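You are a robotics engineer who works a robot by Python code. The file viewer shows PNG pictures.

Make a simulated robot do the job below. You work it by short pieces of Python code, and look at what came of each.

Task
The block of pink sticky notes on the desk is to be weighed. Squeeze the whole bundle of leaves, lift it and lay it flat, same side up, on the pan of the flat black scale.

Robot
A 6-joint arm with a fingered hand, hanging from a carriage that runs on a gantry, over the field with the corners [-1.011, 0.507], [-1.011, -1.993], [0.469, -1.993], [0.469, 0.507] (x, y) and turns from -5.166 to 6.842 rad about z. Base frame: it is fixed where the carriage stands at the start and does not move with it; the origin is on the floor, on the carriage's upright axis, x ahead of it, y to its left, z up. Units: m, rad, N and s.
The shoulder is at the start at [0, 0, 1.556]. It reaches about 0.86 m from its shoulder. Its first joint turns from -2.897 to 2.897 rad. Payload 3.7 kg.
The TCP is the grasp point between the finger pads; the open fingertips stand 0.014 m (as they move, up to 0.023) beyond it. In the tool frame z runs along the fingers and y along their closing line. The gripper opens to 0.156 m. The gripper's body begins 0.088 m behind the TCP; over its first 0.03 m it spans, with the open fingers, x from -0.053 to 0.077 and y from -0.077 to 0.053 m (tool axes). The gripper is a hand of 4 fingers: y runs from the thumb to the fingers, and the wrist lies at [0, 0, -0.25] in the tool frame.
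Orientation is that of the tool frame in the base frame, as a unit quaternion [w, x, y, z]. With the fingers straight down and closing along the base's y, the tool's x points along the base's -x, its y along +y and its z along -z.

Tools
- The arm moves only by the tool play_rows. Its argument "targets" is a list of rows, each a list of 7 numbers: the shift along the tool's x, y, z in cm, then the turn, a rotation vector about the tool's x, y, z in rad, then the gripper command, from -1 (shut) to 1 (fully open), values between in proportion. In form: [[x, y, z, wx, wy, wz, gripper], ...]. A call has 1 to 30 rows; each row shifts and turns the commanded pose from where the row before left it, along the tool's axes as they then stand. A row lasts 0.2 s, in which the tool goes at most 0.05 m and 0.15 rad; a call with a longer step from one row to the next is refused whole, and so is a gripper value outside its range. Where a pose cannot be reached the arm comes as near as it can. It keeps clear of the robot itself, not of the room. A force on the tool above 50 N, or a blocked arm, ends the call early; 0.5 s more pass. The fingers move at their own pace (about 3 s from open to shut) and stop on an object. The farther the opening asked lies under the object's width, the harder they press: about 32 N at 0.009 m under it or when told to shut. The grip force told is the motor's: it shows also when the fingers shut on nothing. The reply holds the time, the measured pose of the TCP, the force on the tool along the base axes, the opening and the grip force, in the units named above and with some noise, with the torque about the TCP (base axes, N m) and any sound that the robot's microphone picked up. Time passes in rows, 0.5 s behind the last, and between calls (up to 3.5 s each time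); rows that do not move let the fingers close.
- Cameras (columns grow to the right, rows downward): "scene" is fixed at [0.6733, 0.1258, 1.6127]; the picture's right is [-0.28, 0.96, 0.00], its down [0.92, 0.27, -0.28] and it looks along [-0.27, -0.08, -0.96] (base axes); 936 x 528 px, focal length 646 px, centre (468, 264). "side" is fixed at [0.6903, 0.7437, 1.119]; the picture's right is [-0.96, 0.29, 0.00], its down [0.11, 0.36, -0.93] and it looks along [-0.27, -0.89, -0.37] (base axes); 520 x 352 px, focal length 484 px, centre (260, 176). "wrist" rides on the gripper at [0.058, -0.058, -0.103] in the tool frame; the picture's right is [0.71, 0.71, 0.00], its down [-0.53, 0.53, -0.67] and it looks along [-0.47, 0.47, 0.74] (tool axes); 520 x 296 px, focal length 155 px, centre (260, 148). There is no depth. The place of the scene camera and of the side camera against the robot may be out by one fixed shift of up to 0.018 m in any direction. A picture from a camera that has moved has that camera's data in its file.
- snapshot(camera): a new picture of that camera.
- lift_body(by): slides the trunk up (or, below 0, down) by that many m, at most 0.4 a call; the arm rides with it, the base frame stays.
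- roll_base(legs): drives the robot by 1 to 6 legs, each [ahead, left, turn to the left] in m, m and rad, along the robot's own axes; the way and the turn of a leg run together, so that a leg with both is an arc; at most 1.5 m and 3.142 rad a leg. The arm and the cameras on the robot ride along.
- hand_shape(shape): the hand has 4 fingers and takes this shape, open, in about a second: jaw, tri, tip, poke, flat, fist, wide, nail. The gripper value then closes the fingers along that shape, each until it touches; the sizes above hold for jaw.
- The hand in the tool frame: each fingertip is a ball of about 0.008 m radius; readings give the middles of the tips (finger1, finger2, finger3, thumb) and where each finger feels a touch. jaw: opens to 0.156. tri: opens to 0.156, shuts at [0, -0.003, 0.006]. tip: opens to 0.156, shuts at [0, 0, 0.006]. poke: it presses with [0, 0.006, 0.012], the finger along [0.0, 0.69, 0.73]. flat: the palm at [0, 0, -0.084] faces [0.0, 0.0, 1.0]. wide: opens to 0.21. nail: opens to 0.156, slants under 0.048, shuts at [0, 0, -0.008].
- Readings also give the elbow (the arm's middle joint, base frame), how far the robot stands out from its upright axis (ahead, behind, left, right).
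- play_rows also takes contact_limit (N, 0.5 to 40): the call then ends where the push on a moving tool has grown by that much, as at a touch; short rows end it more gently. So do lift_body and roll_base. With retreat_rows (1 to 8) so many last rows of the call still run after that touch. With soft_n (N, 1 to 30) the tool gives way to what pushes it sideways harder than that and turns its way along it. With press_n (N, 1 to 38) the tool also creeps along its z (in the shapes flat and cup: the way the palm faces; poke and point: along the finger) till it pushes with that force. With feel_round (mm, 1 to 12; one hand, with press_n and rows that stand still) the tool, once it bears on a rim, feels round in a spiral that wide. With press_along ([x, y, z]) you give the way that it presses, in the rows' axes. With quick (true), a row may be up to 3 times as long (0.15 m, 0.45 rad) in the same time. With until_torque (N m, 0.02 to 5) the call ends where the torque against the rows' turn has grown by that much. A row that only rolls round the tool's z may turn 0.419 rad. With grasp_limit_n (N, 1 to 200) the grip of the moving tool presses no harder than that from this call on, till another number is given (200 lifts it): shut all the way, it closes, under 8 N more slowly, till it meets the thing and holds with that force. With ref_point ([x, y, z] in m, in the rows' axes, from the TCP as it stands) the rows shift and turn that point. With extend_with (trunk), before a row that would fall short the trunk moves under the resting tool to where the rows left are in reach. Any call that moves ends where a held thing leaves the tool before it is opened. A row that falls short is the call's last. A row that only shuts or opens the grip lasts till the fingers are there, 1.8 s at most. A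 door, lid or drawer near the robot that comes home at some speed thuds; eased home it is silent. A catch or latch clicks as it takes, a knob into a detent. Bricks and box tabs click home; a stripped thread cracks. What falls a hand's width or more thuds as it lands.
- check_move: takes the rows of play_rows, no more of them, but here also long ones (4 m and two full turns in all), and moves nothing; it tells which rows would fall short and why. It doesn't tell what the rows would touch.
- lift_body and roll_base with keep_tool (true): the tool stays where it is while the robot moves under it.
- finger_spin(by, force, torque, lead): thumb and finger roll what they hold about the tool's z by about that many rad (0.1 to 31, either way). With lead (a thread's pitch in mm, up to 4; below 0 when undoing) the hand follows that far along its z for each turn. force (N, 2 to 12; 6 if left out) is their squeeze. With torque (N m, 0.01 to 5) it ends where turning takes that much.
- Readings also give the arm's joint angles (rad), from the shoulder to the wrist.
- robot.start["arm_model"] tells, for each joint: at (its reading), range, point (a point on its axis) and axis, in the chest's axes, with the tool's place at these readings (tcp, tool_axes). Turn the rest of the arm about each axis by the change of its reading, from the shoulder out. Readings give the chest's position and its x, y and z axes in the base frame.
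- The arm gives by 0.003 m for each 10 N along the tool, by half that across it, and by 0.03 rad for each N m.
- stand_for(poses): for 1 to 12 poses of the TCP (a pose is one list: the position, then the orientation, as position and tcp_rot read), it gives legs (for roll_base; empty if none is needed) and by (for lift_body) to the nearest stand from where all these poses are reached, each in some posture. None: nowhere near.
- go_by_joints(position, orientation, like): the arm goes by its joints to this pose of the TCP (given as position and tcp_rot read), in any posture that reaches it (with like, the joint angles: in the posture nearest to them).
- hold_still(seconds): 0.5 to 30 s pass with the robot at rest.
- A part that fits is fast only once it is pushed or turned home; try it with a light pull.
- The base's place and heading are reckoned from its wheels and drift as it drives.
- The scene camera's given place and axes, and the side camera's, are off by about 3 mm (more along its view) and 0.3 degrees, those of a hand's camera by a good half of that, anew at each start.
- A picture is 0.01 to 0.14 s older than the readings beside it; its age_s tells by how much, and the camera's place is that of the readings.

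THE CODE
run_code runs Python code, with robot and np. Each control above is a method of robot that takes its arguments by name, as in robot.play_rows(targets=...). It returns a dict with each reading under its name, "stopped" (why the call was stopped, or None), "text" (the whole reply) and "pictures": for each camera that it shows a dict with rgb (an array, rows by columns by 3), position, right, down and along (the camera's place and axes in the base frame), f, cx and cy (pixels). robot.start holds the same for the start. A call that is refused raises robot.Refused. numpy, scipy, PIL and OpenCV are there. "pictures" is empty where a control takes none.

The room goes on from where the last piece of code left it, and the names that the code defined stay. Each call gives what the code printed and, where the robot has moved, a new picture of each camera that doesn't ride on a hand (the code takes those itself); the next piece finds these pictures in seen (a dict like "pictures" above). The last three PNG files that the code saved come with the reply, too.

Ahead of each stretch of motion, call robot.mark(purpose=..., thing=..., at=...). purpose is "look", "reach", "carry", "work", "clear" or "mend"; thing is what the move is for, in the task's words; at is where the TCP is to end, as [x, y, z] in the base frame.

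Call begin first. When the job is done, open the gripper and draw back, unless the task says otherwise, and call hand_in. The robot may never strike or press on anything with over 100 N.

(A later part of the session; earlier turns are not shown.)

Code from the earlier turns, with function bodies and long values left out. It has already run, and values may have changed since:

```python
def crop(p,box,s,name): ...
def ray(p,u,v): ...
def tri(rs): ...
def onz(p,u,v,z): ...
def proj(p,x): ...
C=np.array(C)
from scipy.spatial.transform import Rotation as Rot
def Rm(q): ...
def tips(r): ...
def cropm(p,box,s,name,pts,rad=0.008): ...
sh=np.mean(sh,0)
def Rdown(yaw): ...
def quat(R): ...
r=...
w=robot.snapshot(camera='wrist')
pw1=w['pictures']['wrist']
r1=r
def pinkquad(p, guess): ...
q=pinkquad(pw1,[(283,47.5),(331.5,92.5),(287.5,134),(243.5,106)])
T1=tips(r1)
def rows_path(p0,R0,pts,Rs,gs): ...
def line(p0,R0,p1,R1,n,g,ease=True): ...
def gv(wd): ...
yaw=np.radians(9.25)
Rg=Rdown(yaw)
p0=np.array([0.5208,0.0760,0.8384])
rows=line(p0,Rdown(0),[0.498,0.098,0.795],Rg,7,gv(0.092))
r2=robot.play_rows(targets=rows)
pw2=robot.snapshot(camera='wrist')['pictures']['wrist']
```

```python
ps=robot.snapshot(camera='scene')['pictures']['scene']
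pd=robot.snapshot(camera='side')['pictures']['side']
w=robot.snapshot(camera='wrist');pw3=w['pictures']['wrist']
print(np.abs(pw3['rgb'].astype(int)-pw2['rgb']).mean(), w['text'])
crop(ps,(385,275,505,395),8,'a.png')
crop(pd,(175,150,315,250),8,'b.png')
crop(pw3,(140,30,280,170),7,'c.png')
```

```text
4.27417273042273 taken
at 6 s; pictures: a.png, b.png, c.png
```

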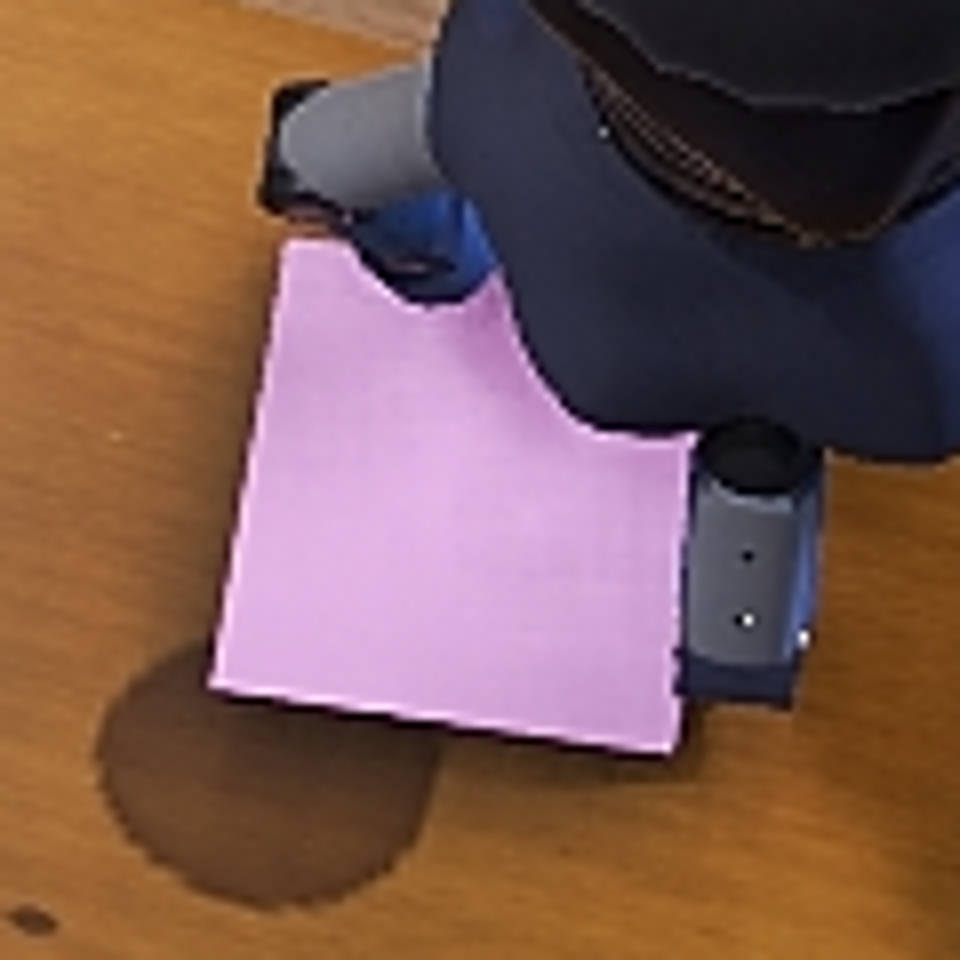

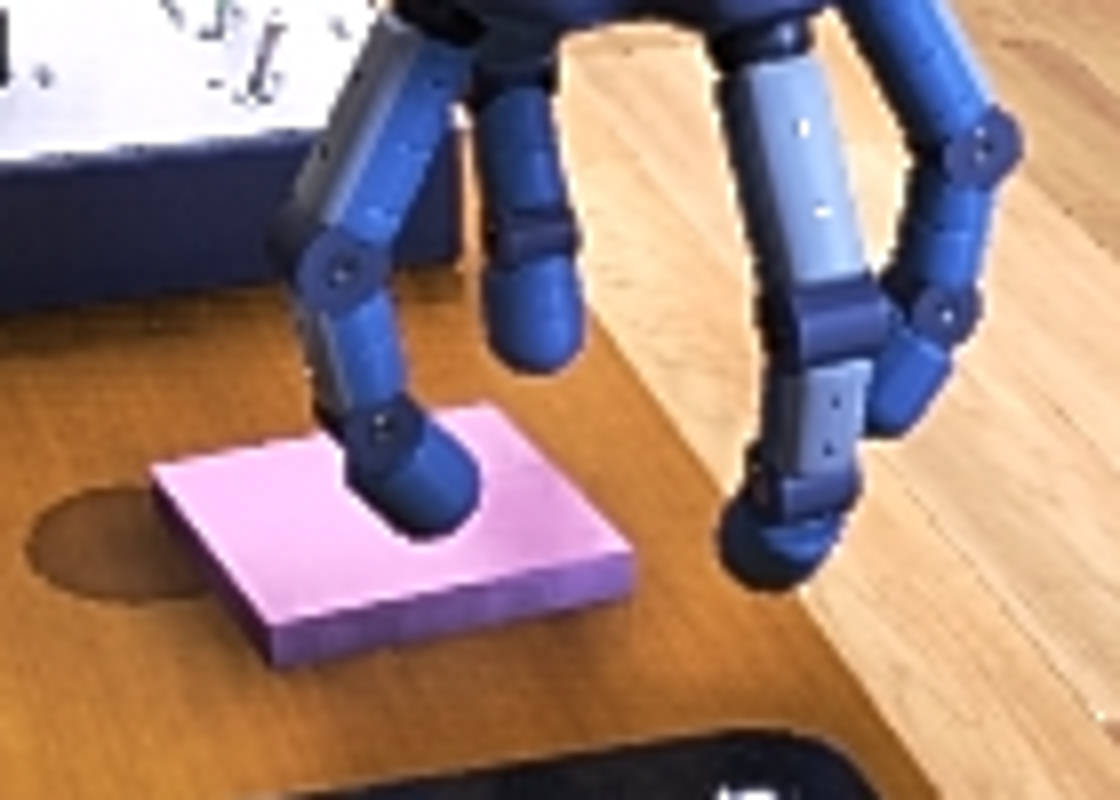

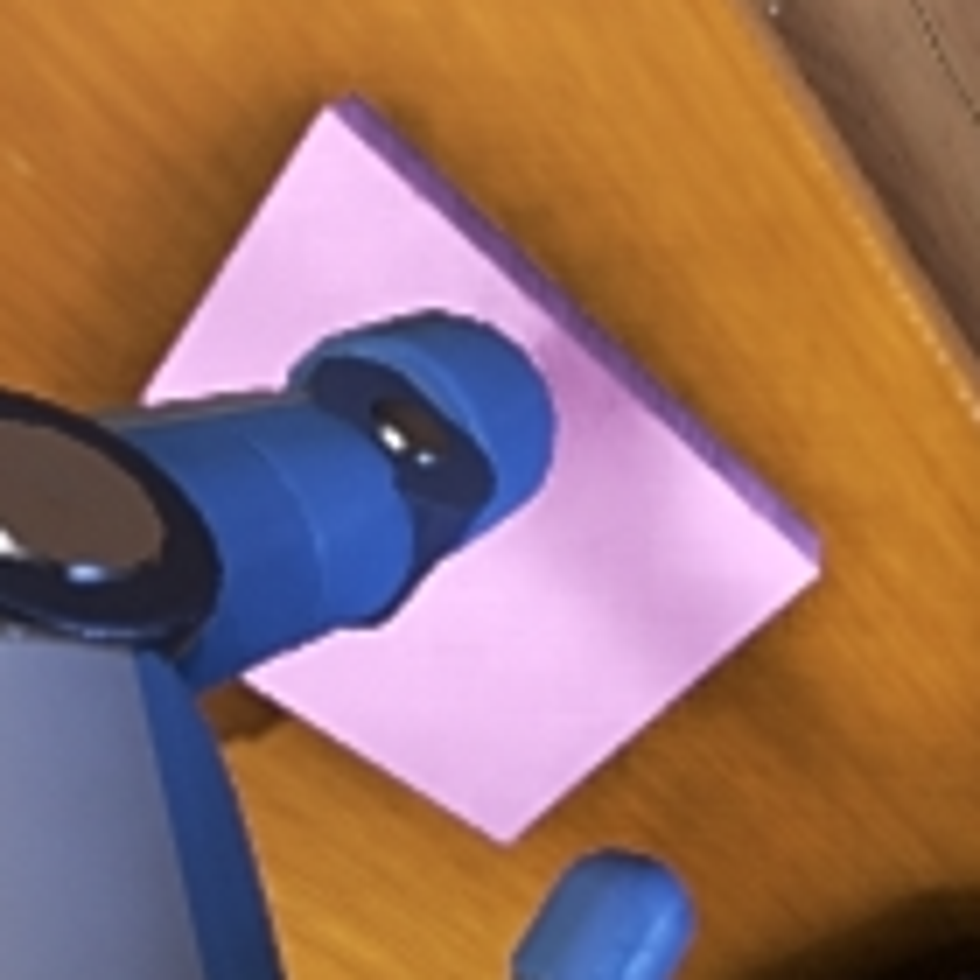

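```python
W=np.array([onz(pw3,140+a/7,30+b/7,0.760) for a,b in [(329,103),(822,572),(506,848)]])
print(W,(W[0]+W[2])/2,np.linalg.norm(W[1]-W[0]),np.linalg.norm(W[2]-W[1]),np.degrees(np.arctan2(*(W[1]-W[0])[1::-1]))-90,np.degrees(np.arctan2(*(W[2]-W[1])[1::-1])))
S=np.array([onz(ps,385+a/8,275+b/8,0.7688)+sh for a,b in [(284,238),(672,753),(210,686)]])
print(S,(S[0]+S[1])/2,np.degrees(np.arctan2(*(S[2]-S[0])[1::-1])),np.degrees(np.arctan2(*(S[1]-S[2])[1::-1]))-90)
D=np.array([onz(pd,175+a/8,150+b/8,0.7688)+sh for a,b in [(490,403),(635,549),(273,626),(149,467)]])
print(D,D.mean(0))
```

```text
[[0.5042 0.0154 0.76  ]
 [0.4944 0.0913 0.76  ]
 [0.5708 0.1021 0.76  ]] [0.5375 0.0588 0.76  ] 0.07646218492042828 0.07717700105941777 7.333226570141605 8.078127586973837
[[0.5074 0.0168 0.7596]
 [0.5718 0.1028 0.7596]
 [0.5822 0.0274 0.7596]] [0.5396 0.0598 0.7596] 8.05511827343343 7.834381275811907
[[0.5123 0.0153 0.7596]
 [0.5018 0.0903 0.7596]
 [0.5769 0.1011 0.7596]
 [0.5877 0.0252 0.7596]] [0.5447 0.058  0.7596]
at 6 s; pictures: none, as the robot has not moved
```

```python
robot.mark(purpose="reach",thing="block of pink sticky notes",at=[0.5385,0.0592,0.764])
yaw2=np.radians(7.9);Rg2=Rdown(yaw2)
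rows=line(np.array(r2['position']),Rm(r2['tcp_rot']),[0.5385,0.0592,0.785],Rg2,5,gv(0.099))
r3=robot.play_rows(targets=rows);print(r3['text'])
pw4=robot.snapshot(camera='wrist')['pictures']['wrist']
print(tips(r3))
cs=np.array([[0.5385,0.0592,0.76]+Rot.from_euler('z',yaw2).apply([a*.038,b*.038,0]) for a,b in [(-1,-1),(-1,1),(1,1),(1,-1)]])
cropm(pw4,(140,30,380,200),4,'c.png',list(cs),0.001)
```

```text
t: 7.9
position: [0.5396, 0.0594, 0.7853]
tcp_rot: [-0.001, -0.069, 0.998, 0.0]
wrist_force: [-0.8, -0.3, -0.9]
torque: [-0.01, -0.03, -0.01]
grip_width: 0.0979
grip_force: 0.1
shape: jaw
fingertips: [[0.0563, -0.0004, 0.006], [0.0, 0.057, 0.0061], [-0.0561, 0.0001, 0.0058], [-0.0001, -0.0569, 0.0064]]
joint angles: [0.504, 0.34, 0.0, 1.091, 0.009, -1.433, -2.222]
elbow: [0.3113, 0.183, 1.1088]
joints allow a turn about the tool's z of: [5.236, -0.698]
trunk travel left (down, up): [-0.483, 0.196]
robot x, y, heading: [0.1875, 0.2543, -0.0]
stands out: [0.437, 0.094, 0.094, 0.287]
chest position: [0.1856, 0.2544, 1.4167]
chest axes: [[1.0, 0.0002, 0.0], [-0.0002, 1.0, 0.0], [0.0, 0.0, 1.0]]
[[0.4839 0.0513 0.7794]
 [0.5317 0.1159 0.7792]
 [0.5951 0.0672 0.7794]
 [0.5475 0.0031 0.7789]]
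at 8 s; pictures: scene, side, c.png
```

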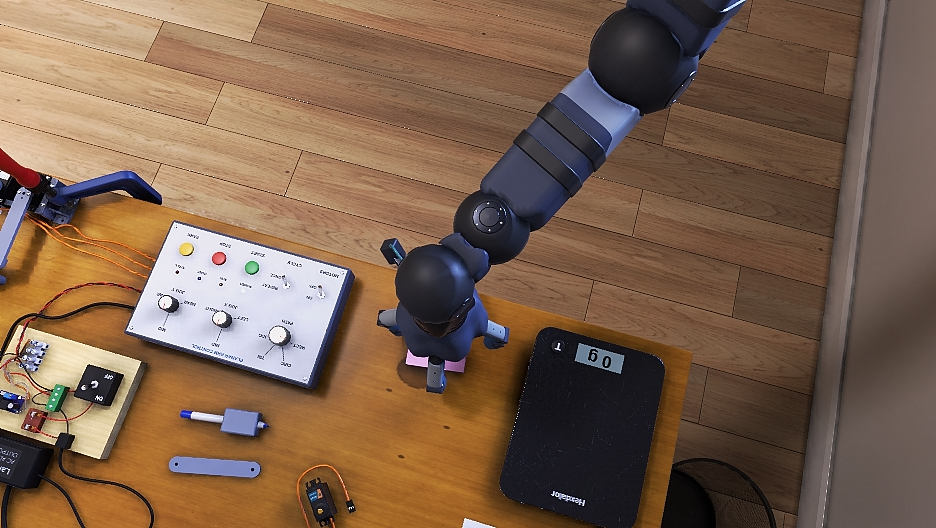

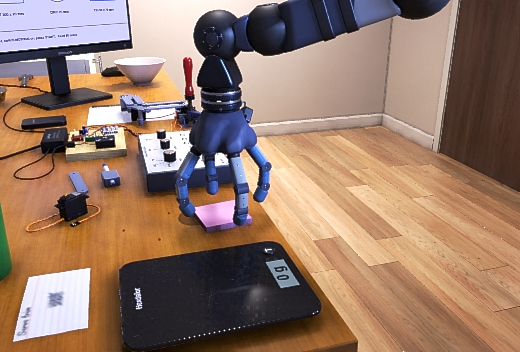

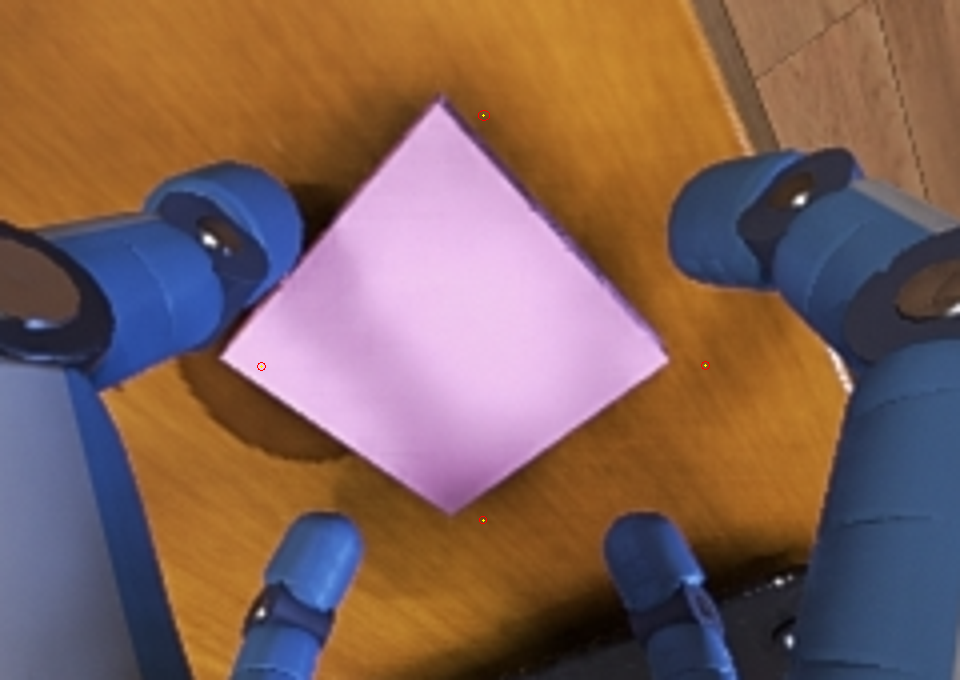

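```python
def meas(p,guess,z=0.760):
    q=pinkquad(p,guess);X=np.array([onz(p,*u,z) for u in q])
    yw=(np.arctan2(*(X[3]+X[2]-X[0]-X[1])[1::-1])+np.arctan2(*(X[1]+X[2]-X[0]-X[3])[1::-1])-np.pi/2)/2
    print(q.round(1).tolist(),X.mean(0),[round(float(np.linalg.norm(X[i]-X[(i+1)%4])),4) for i in range(4)],np.degrees(yw));return X.mean(0),yw
gq=[(140+a/4,30+b/4) for a,b in [(440,98),(668,359),(451,517),(220,356)]]
meas(pw4,gq)
pw5=robot.snapshot(camera='wrist')['pictures']['wrist'];meas(pw5,gq)
h=robot.hold_still(seconds=0.5);print(h['text'])
pw6=robot.snapshot(camera='wrist')['pictures']['wrist'];cen,yw=meas(pw6,gq)
```

```text
[[248.9, 55.1], [309.3, 119.2], [252.7, 159.3], [195.3, 119.9]] [0.5442 0.0523 0.76  ] [0.077, 0.0785, 0.0761, 0.0767] 7.799952359825953
[[248.9, 55.1], [309.3, 119.2], [252.7, 159.2], [195.3, 119.9]] [0.5442 0.0523 0.76  ] [0.077, 0.0785, 0.0761, 0.0767] 7.81893279964033
t: 8.4
position: [0.5394, 0.0597, 0.7851]
tcp_rot: [-0.001, -0.069, 0.998, 0.0]
wrist_force: [-0.1, 0.2, -0.2]
mean force: [-0.35, -0.03, 0.29]
torque: [-0.04, -0.01, -0.03]
grip_width: 0.0979
grip_force: 0.1
shape: jaw
fingertips: [[0.0563, -0.0004, 0.006], [0.0, 0.057, 0.0061], [-0.0561, 0.0001, 0.0058], [-0.0001, -0.0569, 0.0064]]
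joint angles: [0.504, 0.339, 0.0, 1.093, 0.009, -1.433, -2.222]
elbow: [0.3113, 0.183, 1.1088]
trunk travel left (down, up): [-0.483, 0.196]
robot x, y, heading: [0.1875, 0.2543, -0.0]
stands out: [0.437, 0.094, 0.094, 0.286]
chest position: [0.1856, 0.2545, 1.4167]
chest axes: [[1.0, 0.0001, 0.0], [-0.0001, 1.0, 0.0], [0.0, 0.0, 1.0]]
[[248.2, 55.6], [308.7, 119.5], [252.3, 159.4], [194.9, 120.3]] [0.5446 0.0526 0.76  ] [0.077, 0.0784, 0.076, 0.0767] 7.876278354916299
at 8 s; pictures: scene, side
```

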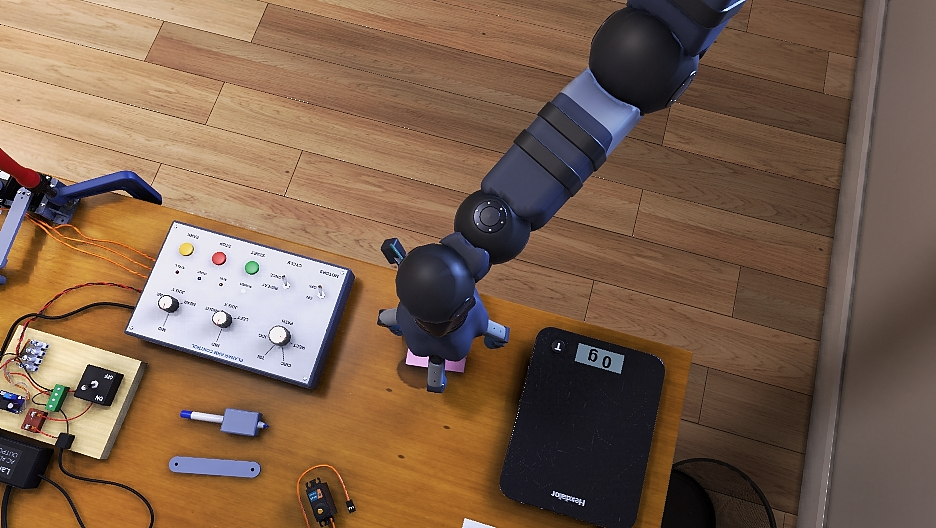

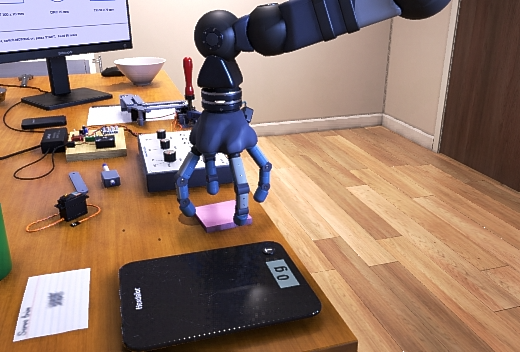

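```python
robot.mark(purpose="reach",thing="block of pink sticky notes",at=[0.545,0.0525,0.764])
p0=np.array([0.5395,0.0596,0.7852])
pts=[[0.5425,0.0557,0.7825],[0.545,0.0525,0.778],[0.545,0.0525,0.773],[0.545,0.0525,0.769],[0.545,0.0525,0.767]]+[[0.545,0.0525,0.767-0.001*k] for k in range(1,8)]
rows=rows_path(p0,Rg2,pts,[Rg2]*len(pts),[gv(0.099)]*len(pts))
r4=robot.play_rows(targets=rows,contact_limit=3);print(r4['text'])
pw7=robot.snapshot(camera='wrist')['pictures']['wrist']
crop(pw7,(140,30,380,220),4,'c.png')
crop(robot.snapshot(camera='side')['pictures']['side'],(160,160,290,250),8,'b.png')
```

```text
t: 10.8
position: [0.5453, 0.0528, 0.7656]
tcp_rot: [-0.001, -0.069, 0.998, 0.0]
wrist_force: [0.4, -0.8, 0.1]
torque: [-0.02, -0.06, -0.02]
grip_width: 0.0985
grip_force: 0.0
shape: jaw
fingertips: [[0.0587, -0.0003, 0.0061], [0.0, 0.057, 0.0061], [-0.0561, 0.0001, 0.0058], [-0.0001, -0.0569, 0.0064]]
touch: [-, -, [-0.0588, -0.0014, 0.0145], -]
joint angles: [0.513, 0.401, 0.0, 0.911, 0.002, -1.312, -2.224]
elbow: [0.3255, 0.1717, 1.1167]
joints allow a turn about the tool's z of: [5.236, -0.698]
trunk travel left (down, up): [-0.483, 0.196]
robot x, y, heading: [0.1875, 0.2543, -0.0]
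stands out: [0.443, 0.094, 0.094, 0.294]
chest position: [0.1856, 0.2544, 1.4167]
chest axes: [[1.0, 0.0001, 0.0], [-0.0001, 1.0, 0.0], [0.0, 0.0, 1.0]]
stopped in row 10: the force on the tool changed by as much as was asked; the commanded pose now lies on the row's line, as far along as the tool got
at 11 s; pictures: scene, side, c.png, b.png
```

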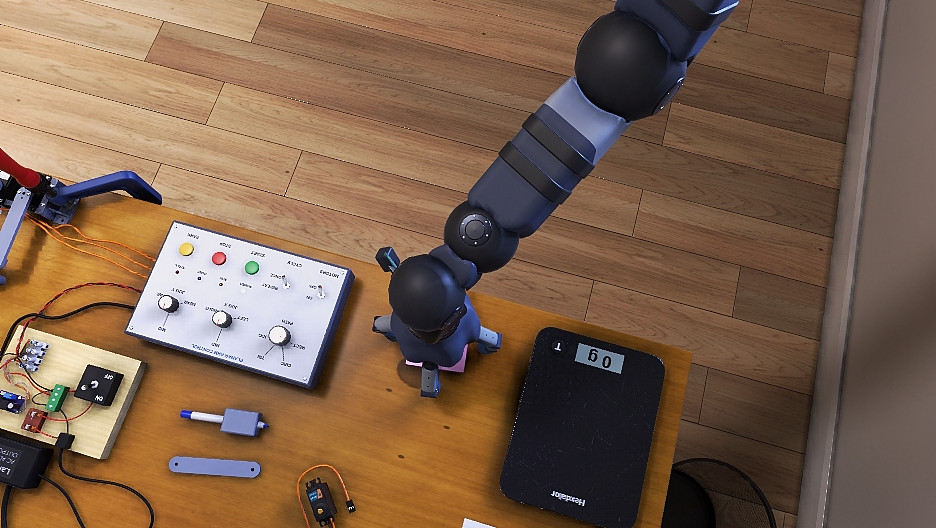

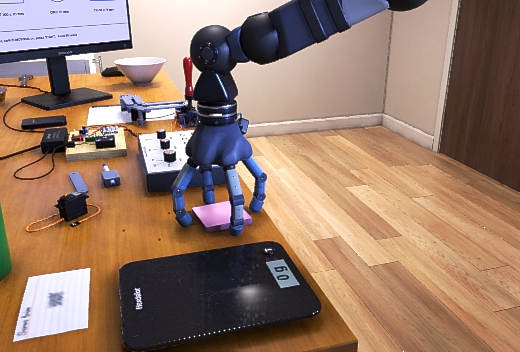

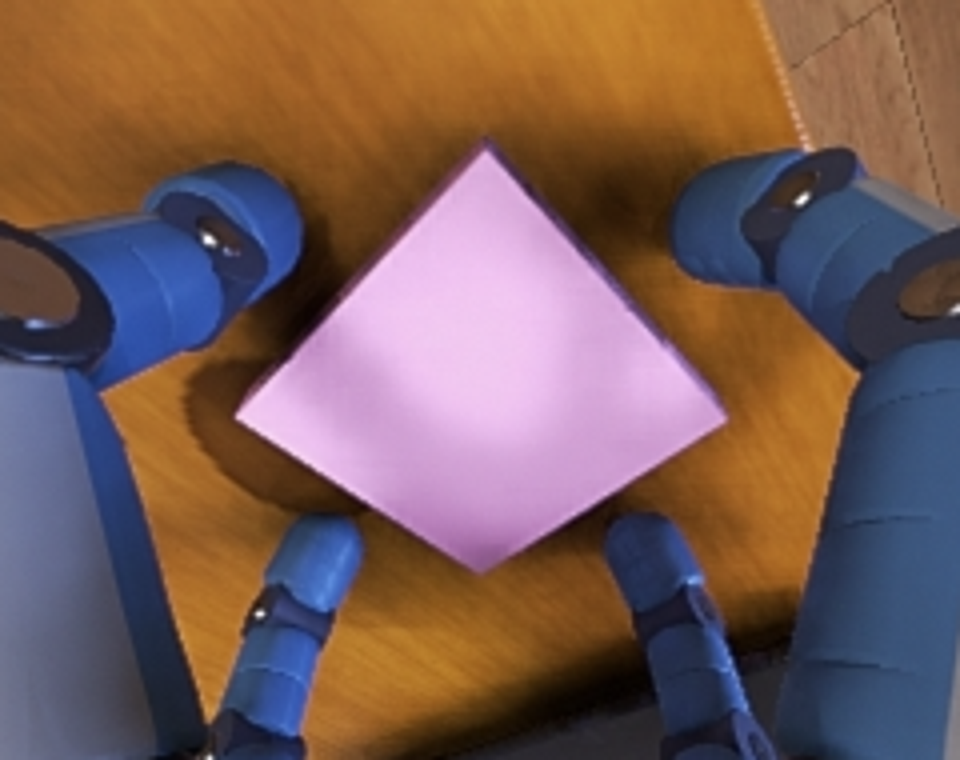

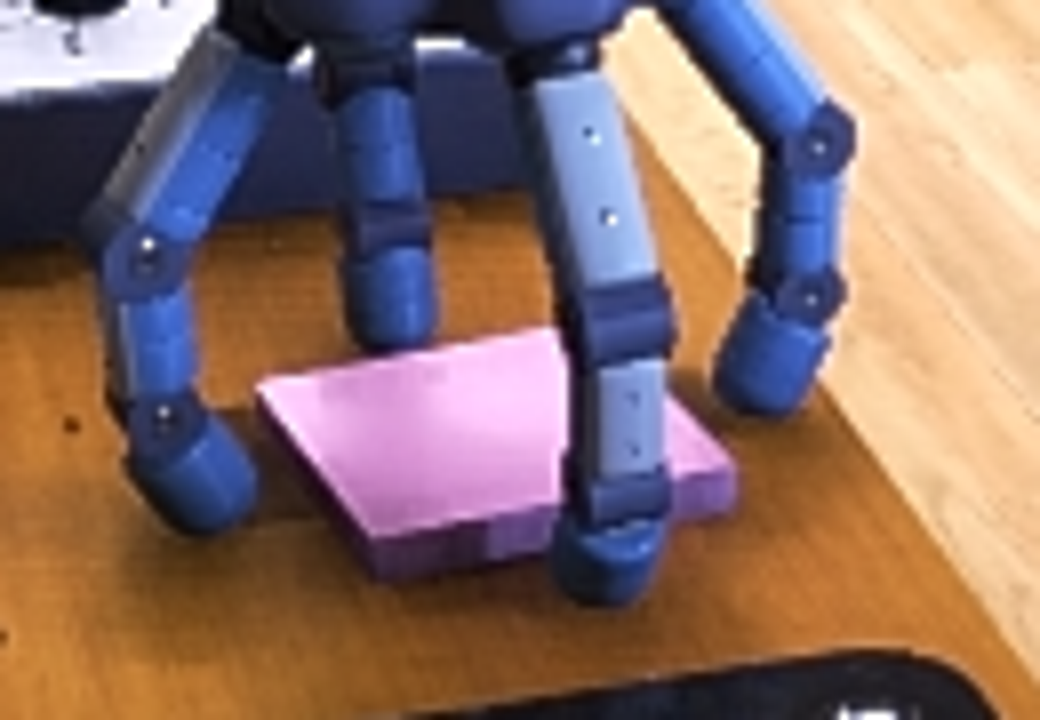

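```python
robot.mark(purpose="reach",thing="block of pink sticky notes",at=[0.545,0.0525,0.7655])
r5=robot.play_rows(targets=[[0,0,0,0,0,0,-1]],grasp_limit_n=10);print(r5['text'])
pw8=robot.snapshot(camera='wrist')['pictures']['wrist']
crop(pw8,(140,30,380,220),4,'c.png')
crop(robot.snapshot(camera='side')['pictures']['side'],(160,160,290,250),8,'b.png')
```

```text
t: 12.6
position: [0.5431, 0.0527, 0.765]
tcp_rot: [-0.001, -0.069, 0.998, 0.0]
wrist_force: [-0.2, 0.4, -0.5]
mean force: [0.05, 0.05, 0.67]
torque: [-0.02, 0.01, 0.02]
grip_width: 0.0711
grip_force: 9.8
shape: jaw
fingertips: [[0.0431, -0.0001, 0.0063], [0.0003, 0.0452, 0.0069], [-0.0436, -0.0004, 0.0058], [-0.0004, -0.0424, 0.0055]]
touch: [[0.0375, 0.0003, 0.006], [0.0005, 0.039, 0.0064], [-0.0381, 0.0, 0.0062], [0.0007, -0.037, 0.0066]]
joint angles: [0.515, 0.4, 0.0, 0.915, 0.003, -1.314, -2.227]
elbow: [0.3306, 0.1738, 1.1193]
joints allow a turn about the tool's z of: [5.236, -0.698]
trunk travel left (down, up): [-0.483, 0.196]
robot x, y, heading: [0.1875, 0.2543, -0.0]
stands out: [0.437, 0.094, 0.094, 0.294]
chest position: [0.1856, 0.2545, 1.4167]
chest axes: [[1.0, 0.0002, 0.0], [-0.0002, 1.0, 0.0], [0.0, 0.0, 1.0]]
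at 13 s; pictures: scene, side, c.png, b.png
```

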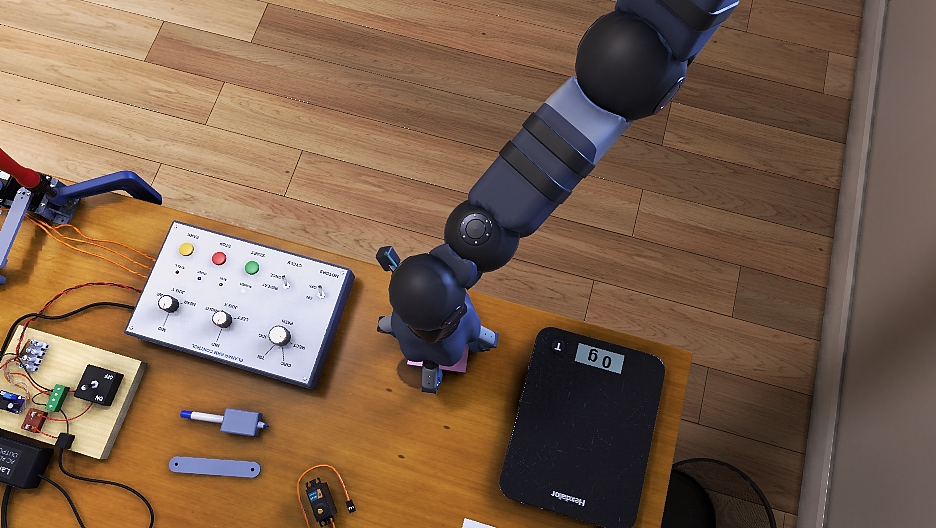

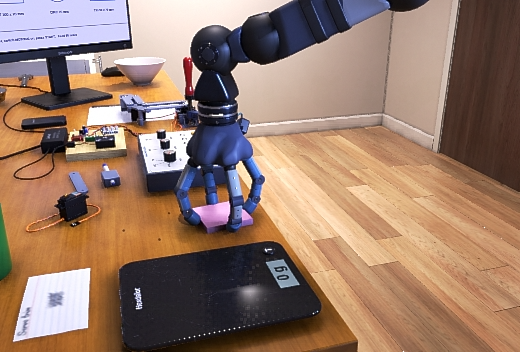

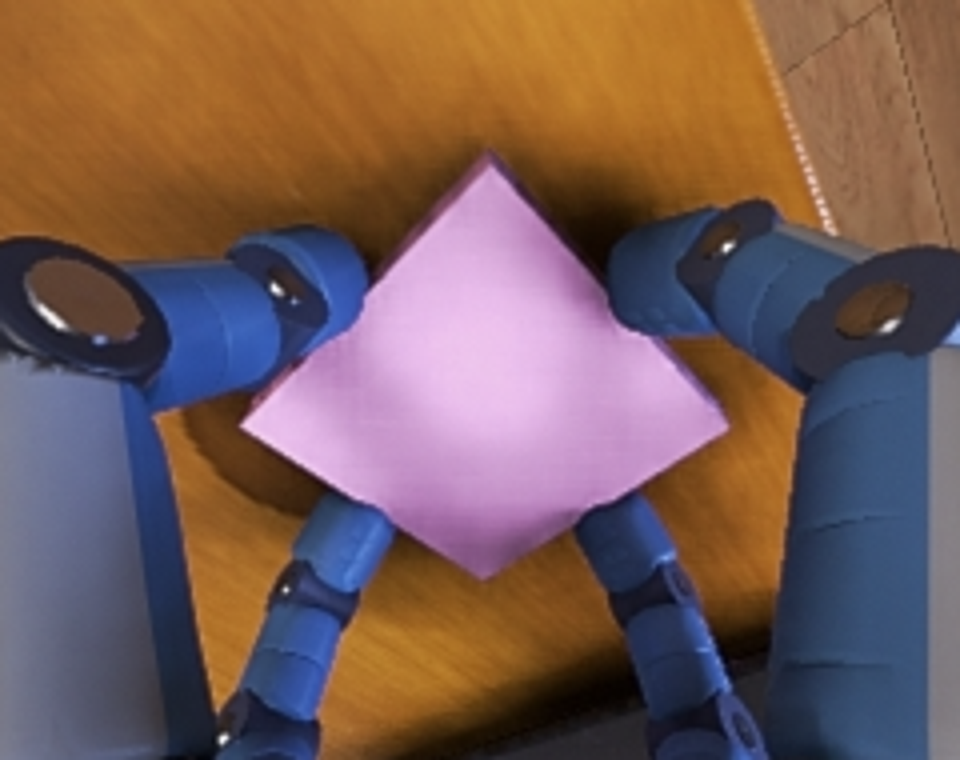

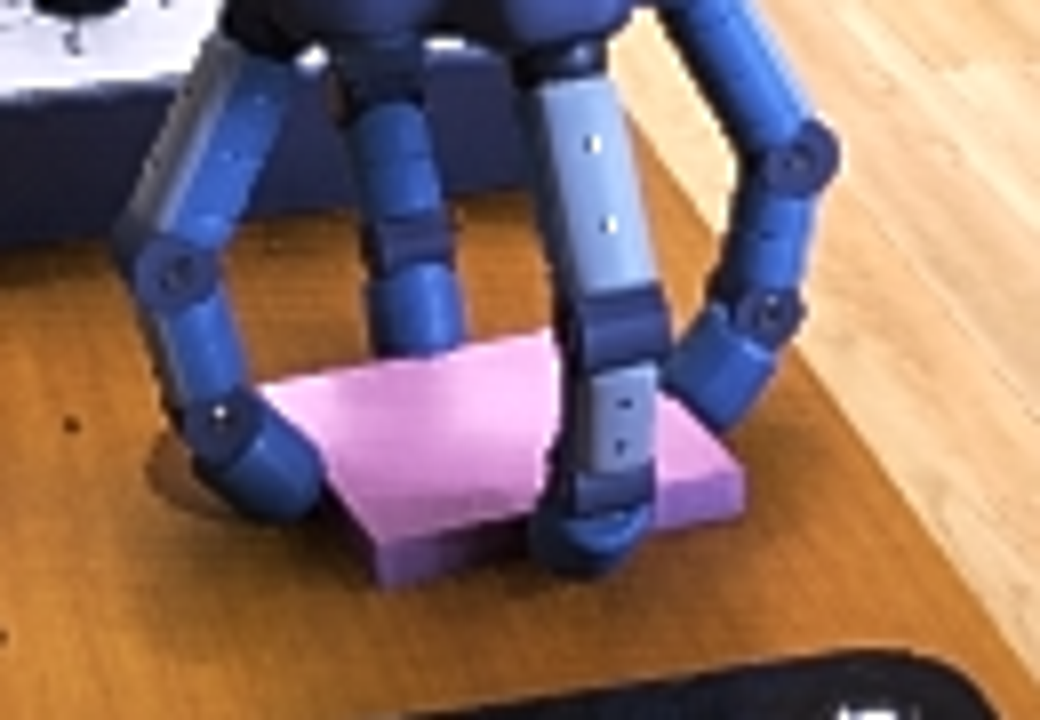

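```python
robot.mark(purpose="carry",thing="block of pink sticky notes",at=[0.612,0.261,0.785])
rows=[[0,0,-d,0,0,0,-1] for d in (0.3,0.6,0.8,1.0,1.0,0.7)]
r6=robot.play_rows(targets=rows);print(r6['text'])
pw9=robot.snapshot(camera='wrist')['pictures']['wrist']
crop(pw9,(140,30,380,220),4,'c.png')
crop(robot.snapshot(camera='side')['pictures']['side'],(160,145,290,245),8,'b.png')
```

```text
t: 14.3
position: [0.5438, 0.0514, 0.8092]
tcp_rot: [-0.001, -0.069, 0.998, 0.0]
wrist_force: [-0.1, -0.3, 0.2]
torque: [0.02, 0.04, -0.05]
grip_width: 0.071
grip_force: 9.6
shape: jaw
fingertips: [[0.0431, -0.0001, 0.0063], [0.0003, 0.0452, 0.0069], [-0.0436, -0.0004, 0.0058], [-0.0004, -0.0424, 0.0055]]
touch: [[0.0389, -0.0004, 0.0059], [0.0001, 0.039, 0.0056], [-0.0382, -0.0003, 0.0062], [0.0005, -0.0369, 0.0058]]
joint angles: [0.511, 0.349, 0.0, 1.164, 0.019, -1.515, -2.239]
elbow: [0.317, 0.1838, 1.1096]
joints allow a turn about the tool's z of: [5.236, -0.873]
trunk travel left (down, up): [-0.483, 0.196]
robot x, y, heading: [0.1875, 0.2543, -0.0]
stands out: [0.438, 0.094, 0.094, 0.293]
chest position: [0.1856, 0.2545, 1.4167]
chest axes: [[1.0, 0.0001, 0.0], [-0.0001, 1.0, 0.0], [0.0, 0.0, 1.0]]
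at 14 s; pictures: scene, side, c.png, b.png
```

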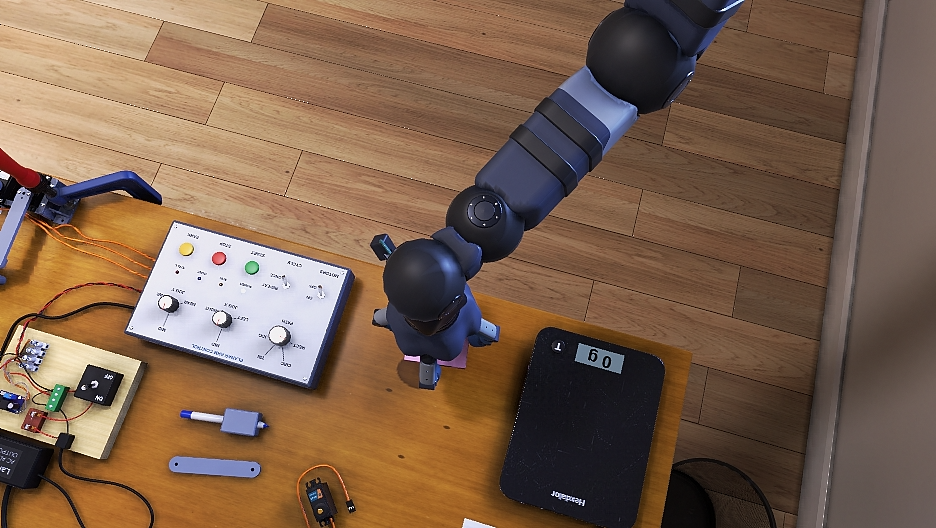

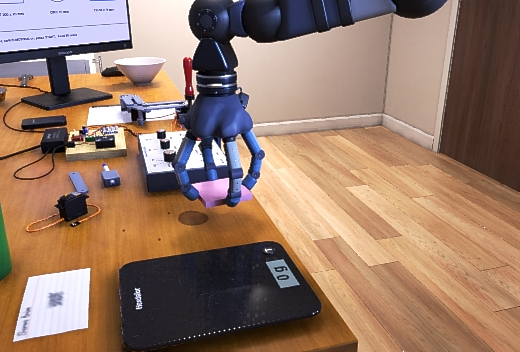

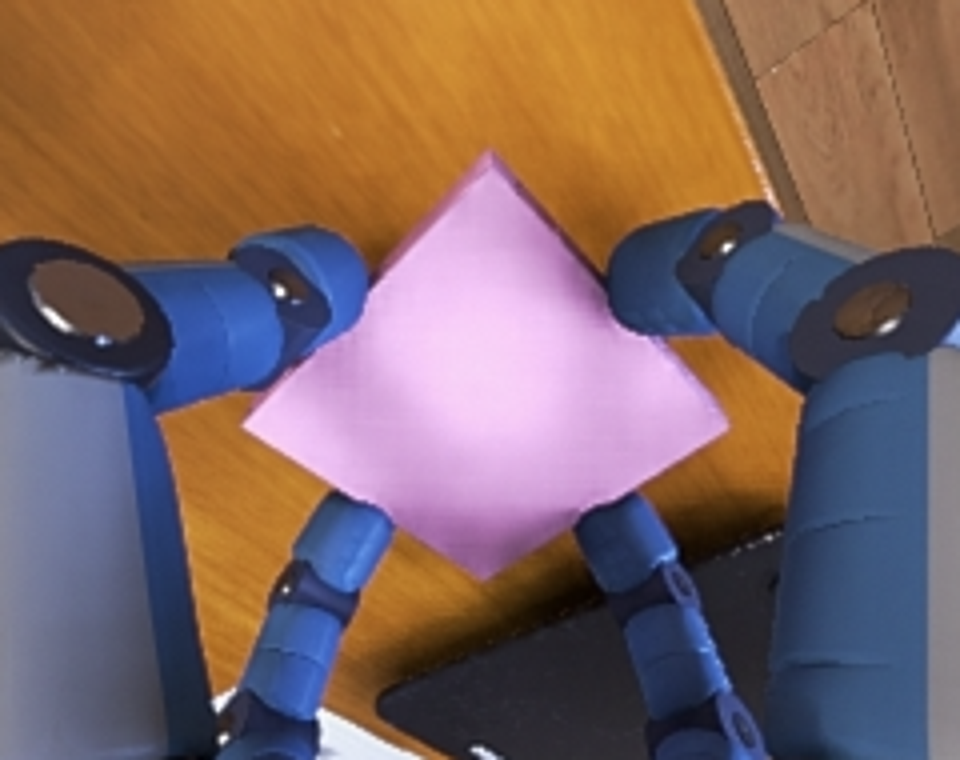

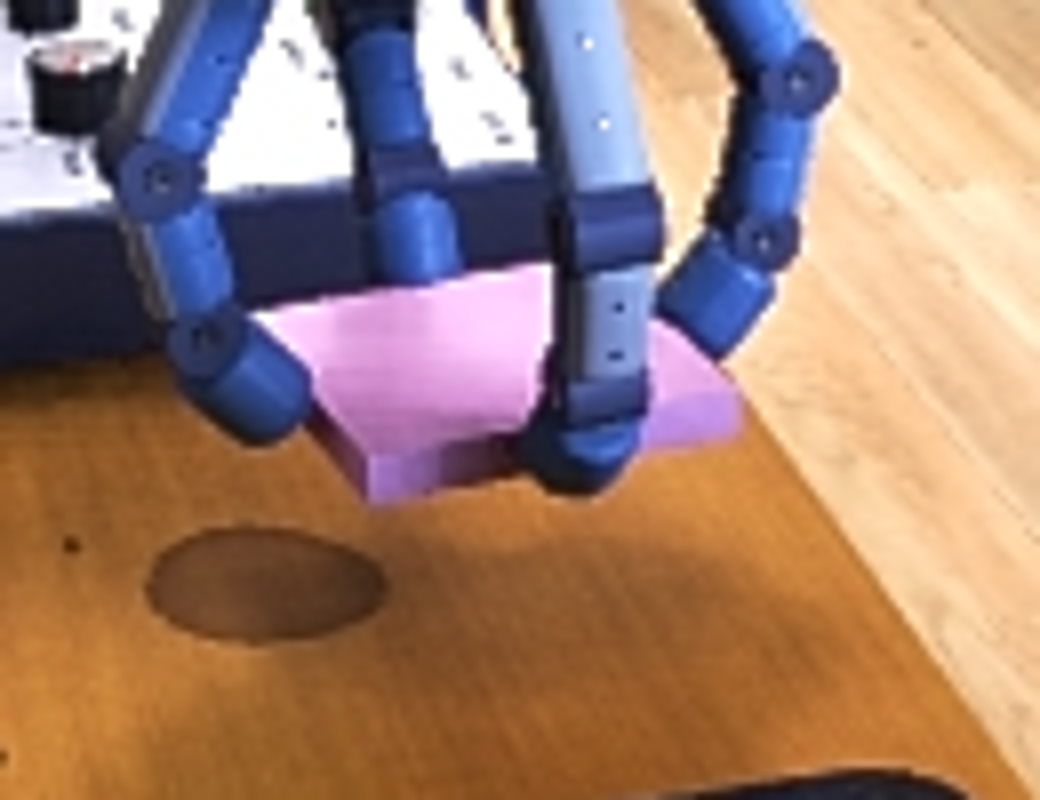

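```python
p0=np.array([0.5438,0.0518,0.8092]);p1=np.array([0.612,0.261,0.796])
n=11;s=np.arange(1,n+1)/n;e=s*s*(3-2*s)
pts=[np.r_[p0[:2]+(p1[:2]-p0[:2])*k, p0[2]+(p1[2]-p0[2])*max(0,(t-0.55)/0.45)**1.5] for k,t in zip(e,s)]
rows=rows_path(p0,Rg2,pts,[Rdown(yaw2*(1-k)) for k in e],[-1]*n)
ck=robot.check_move(targets=rows+[[0,0,1.5,0,0,0,-1]])['text'];print(ck)
if 'every row is in reach' in ck:
    r7=robot.play_rows(targets=rows);print(r7['text'])
    pw10=robot.snapshot(camera='wrist')['pictures']['wrist']
    crop(pw10,(0,0,520,296),2,'c.png')
    crop(robot.snapshot(camera='side')['pictures']['side'],(110,200,340,352),5,'b.png')
```

```text
every row is in reach
fingertips at the last pose, as now bent (base frame): [[0.569, 0.261, 0.775], [0.612, 0.306, 0.775], [0.656, 0.261, 0.775], [0.613, 0.219, 0.775]]
t: 16.9
position: [0.6122, 0.2614, 0.7954]
tcp_rot: [0.001, -0.002, 1.0, 0.001]
wrist_force: [0.4, 0.3, -0.1]
torque: [-0.01, 0.01, 0.0]
grip_width: 0.0709
grip_force: 9.9
shape: jaw
fingertips: [[0.0431, -0.0001, 0.0063], [0.0003, 0.0452, 0.0069], [-0.0436, -0.0004, 0.0058], [-0.0004, -0.0424, 0.0055]]
touch: [[0.0382, 0.0, 0.0053], [0.0004, 0.0397, 0.0051], [-0.0375, 0.0001, 0.0069], [0.0, -0.0368, 0.0065]]
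joint angles: [-0.012, 0.412, 0.0, 1.012, -0.01, -1.422, -1.552]
elbow: [0.3537, 0.2581, 1.1186]
joints allow a turn about the tool's z of: [4.538, -1.396]
trunk travel left (down, up): [-0.483, 0.196]
robot x, y, heading: [0.1875, 0.2543, -0.0]
stands out: [0.505, 0.094, 0.094, 0.094]
chest position: [0.1856, 0.2544, 1.4167]
chest axes: [[1.0, 0.0001, 0.0], [-0.0001, 1.0, -0.0001], [0.0, 0.0001, 1.0]]
at 17 s; pictures: scene, side, c.png, b.png
```

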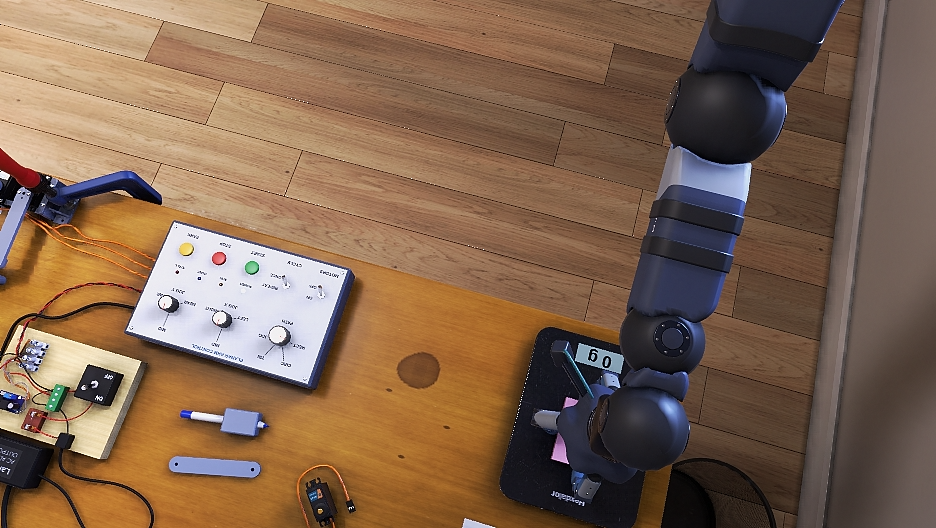

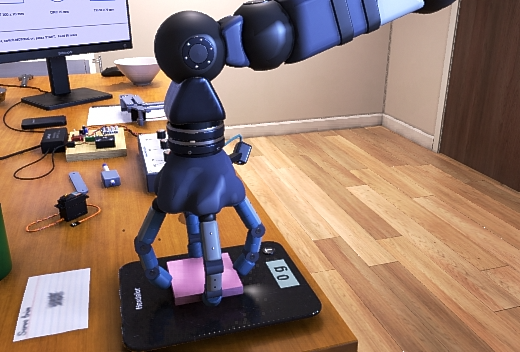

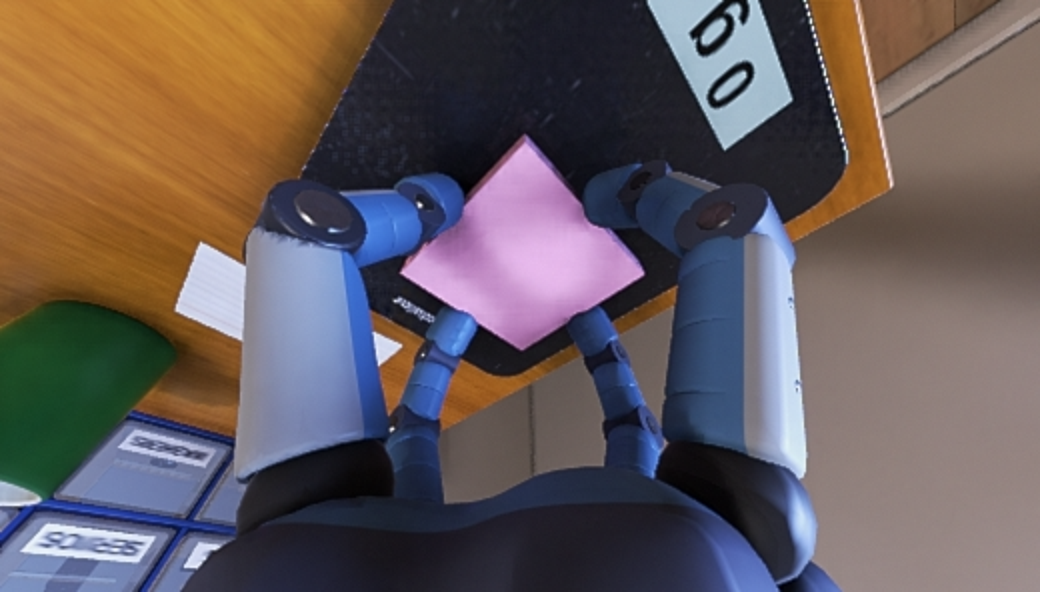

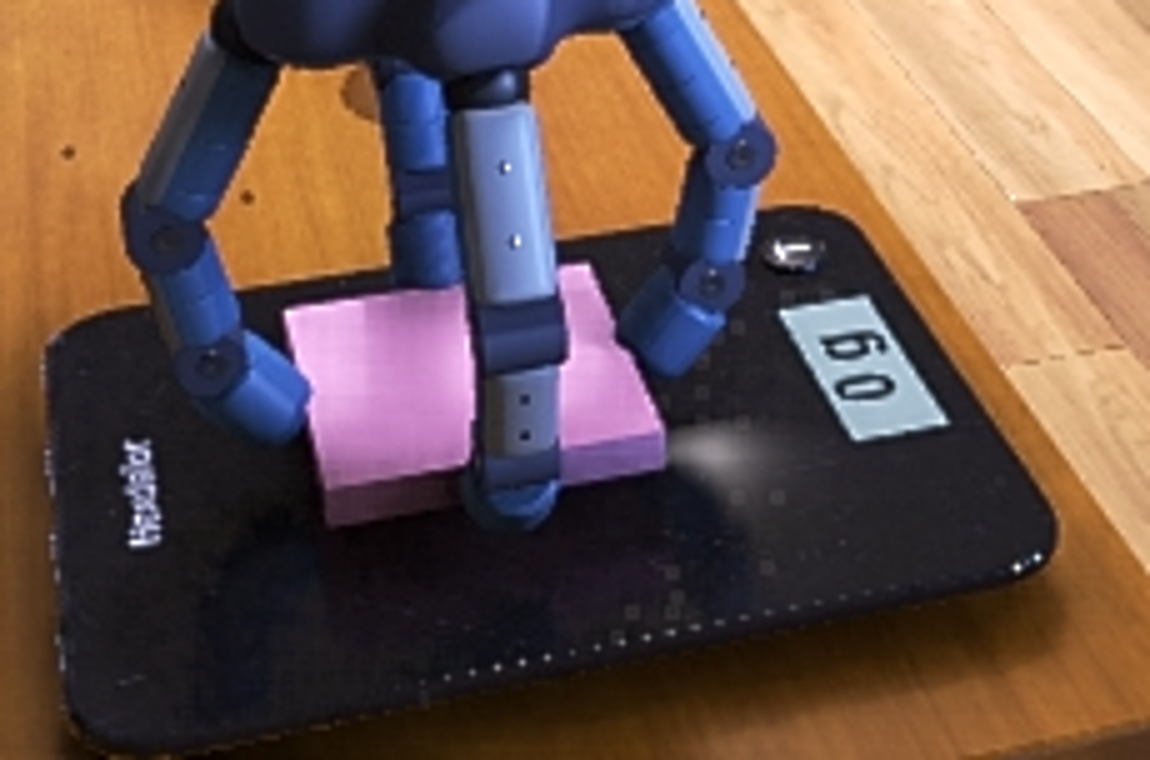

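```python
rows=[[0,0,d,0,0,0,-1] for d in [0.35,0.3,0.15]+[0.1]*7]
r8=robot.play_rows(targets=rows,contact_limit=2.5);print(r8['text'])
crop(robot.snapshot(camera='side')['pictures']['side'],(110,200,340,352),5,'b.png')
```

```text
t: 19.5
position: [0.614, 0.2608, 0.783]
tcp_rot: [0.001, -0.002, 1.0, 0.001]
wrist_force: [-0.4, 0.5, 0.5]
torque: [-0.02, 0.04, -0.01]
grip_width: 0.0709
grip_force: 10.0
shape: jaw
fingertips: [[0.0431, -0.0001, 0.0063], [0.0009, 0.0439, 0.0057], [-0.0436, -0.0004, 0.0058], [-0.0004, -0.0424, 0.0055]]
touch: [[0.0384, 0.001, 0.0058], [0.0008, 0.0391, 0.0059], [-0.0387, -0.0002, 0.0064], [-0.0001, -0.0373, 0.0058]]
joint angles: [-0.01, 0.435, 0.0, 0.927, -0.009, -1.36, -1.553]
elbow: [0.3578, 0.2562, 1.1239]
joints allow a turn about the tool's z of: [4.538, -1.396]
trunk travel left (down, up): [-0.483, 0.196]
robot x, y, heading: [0.1875, 0.2543, -0.0]
stands out: [0.506, 0.094, 0.094, 0.094]
chest position: [0.1857, 0.2544, 1.4167]
chest axes: [[1.0, 0.0001, 0.0], [-0.0001, 1.0, 0.0], [0.0, 0.0, 1.0]]
stopped in row 10: the force on the tool changed by as much as was asked; the commanded pose now lies on the row's line, as far along as the tool got
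at 20 s; pictures: scene, side, b.png
```

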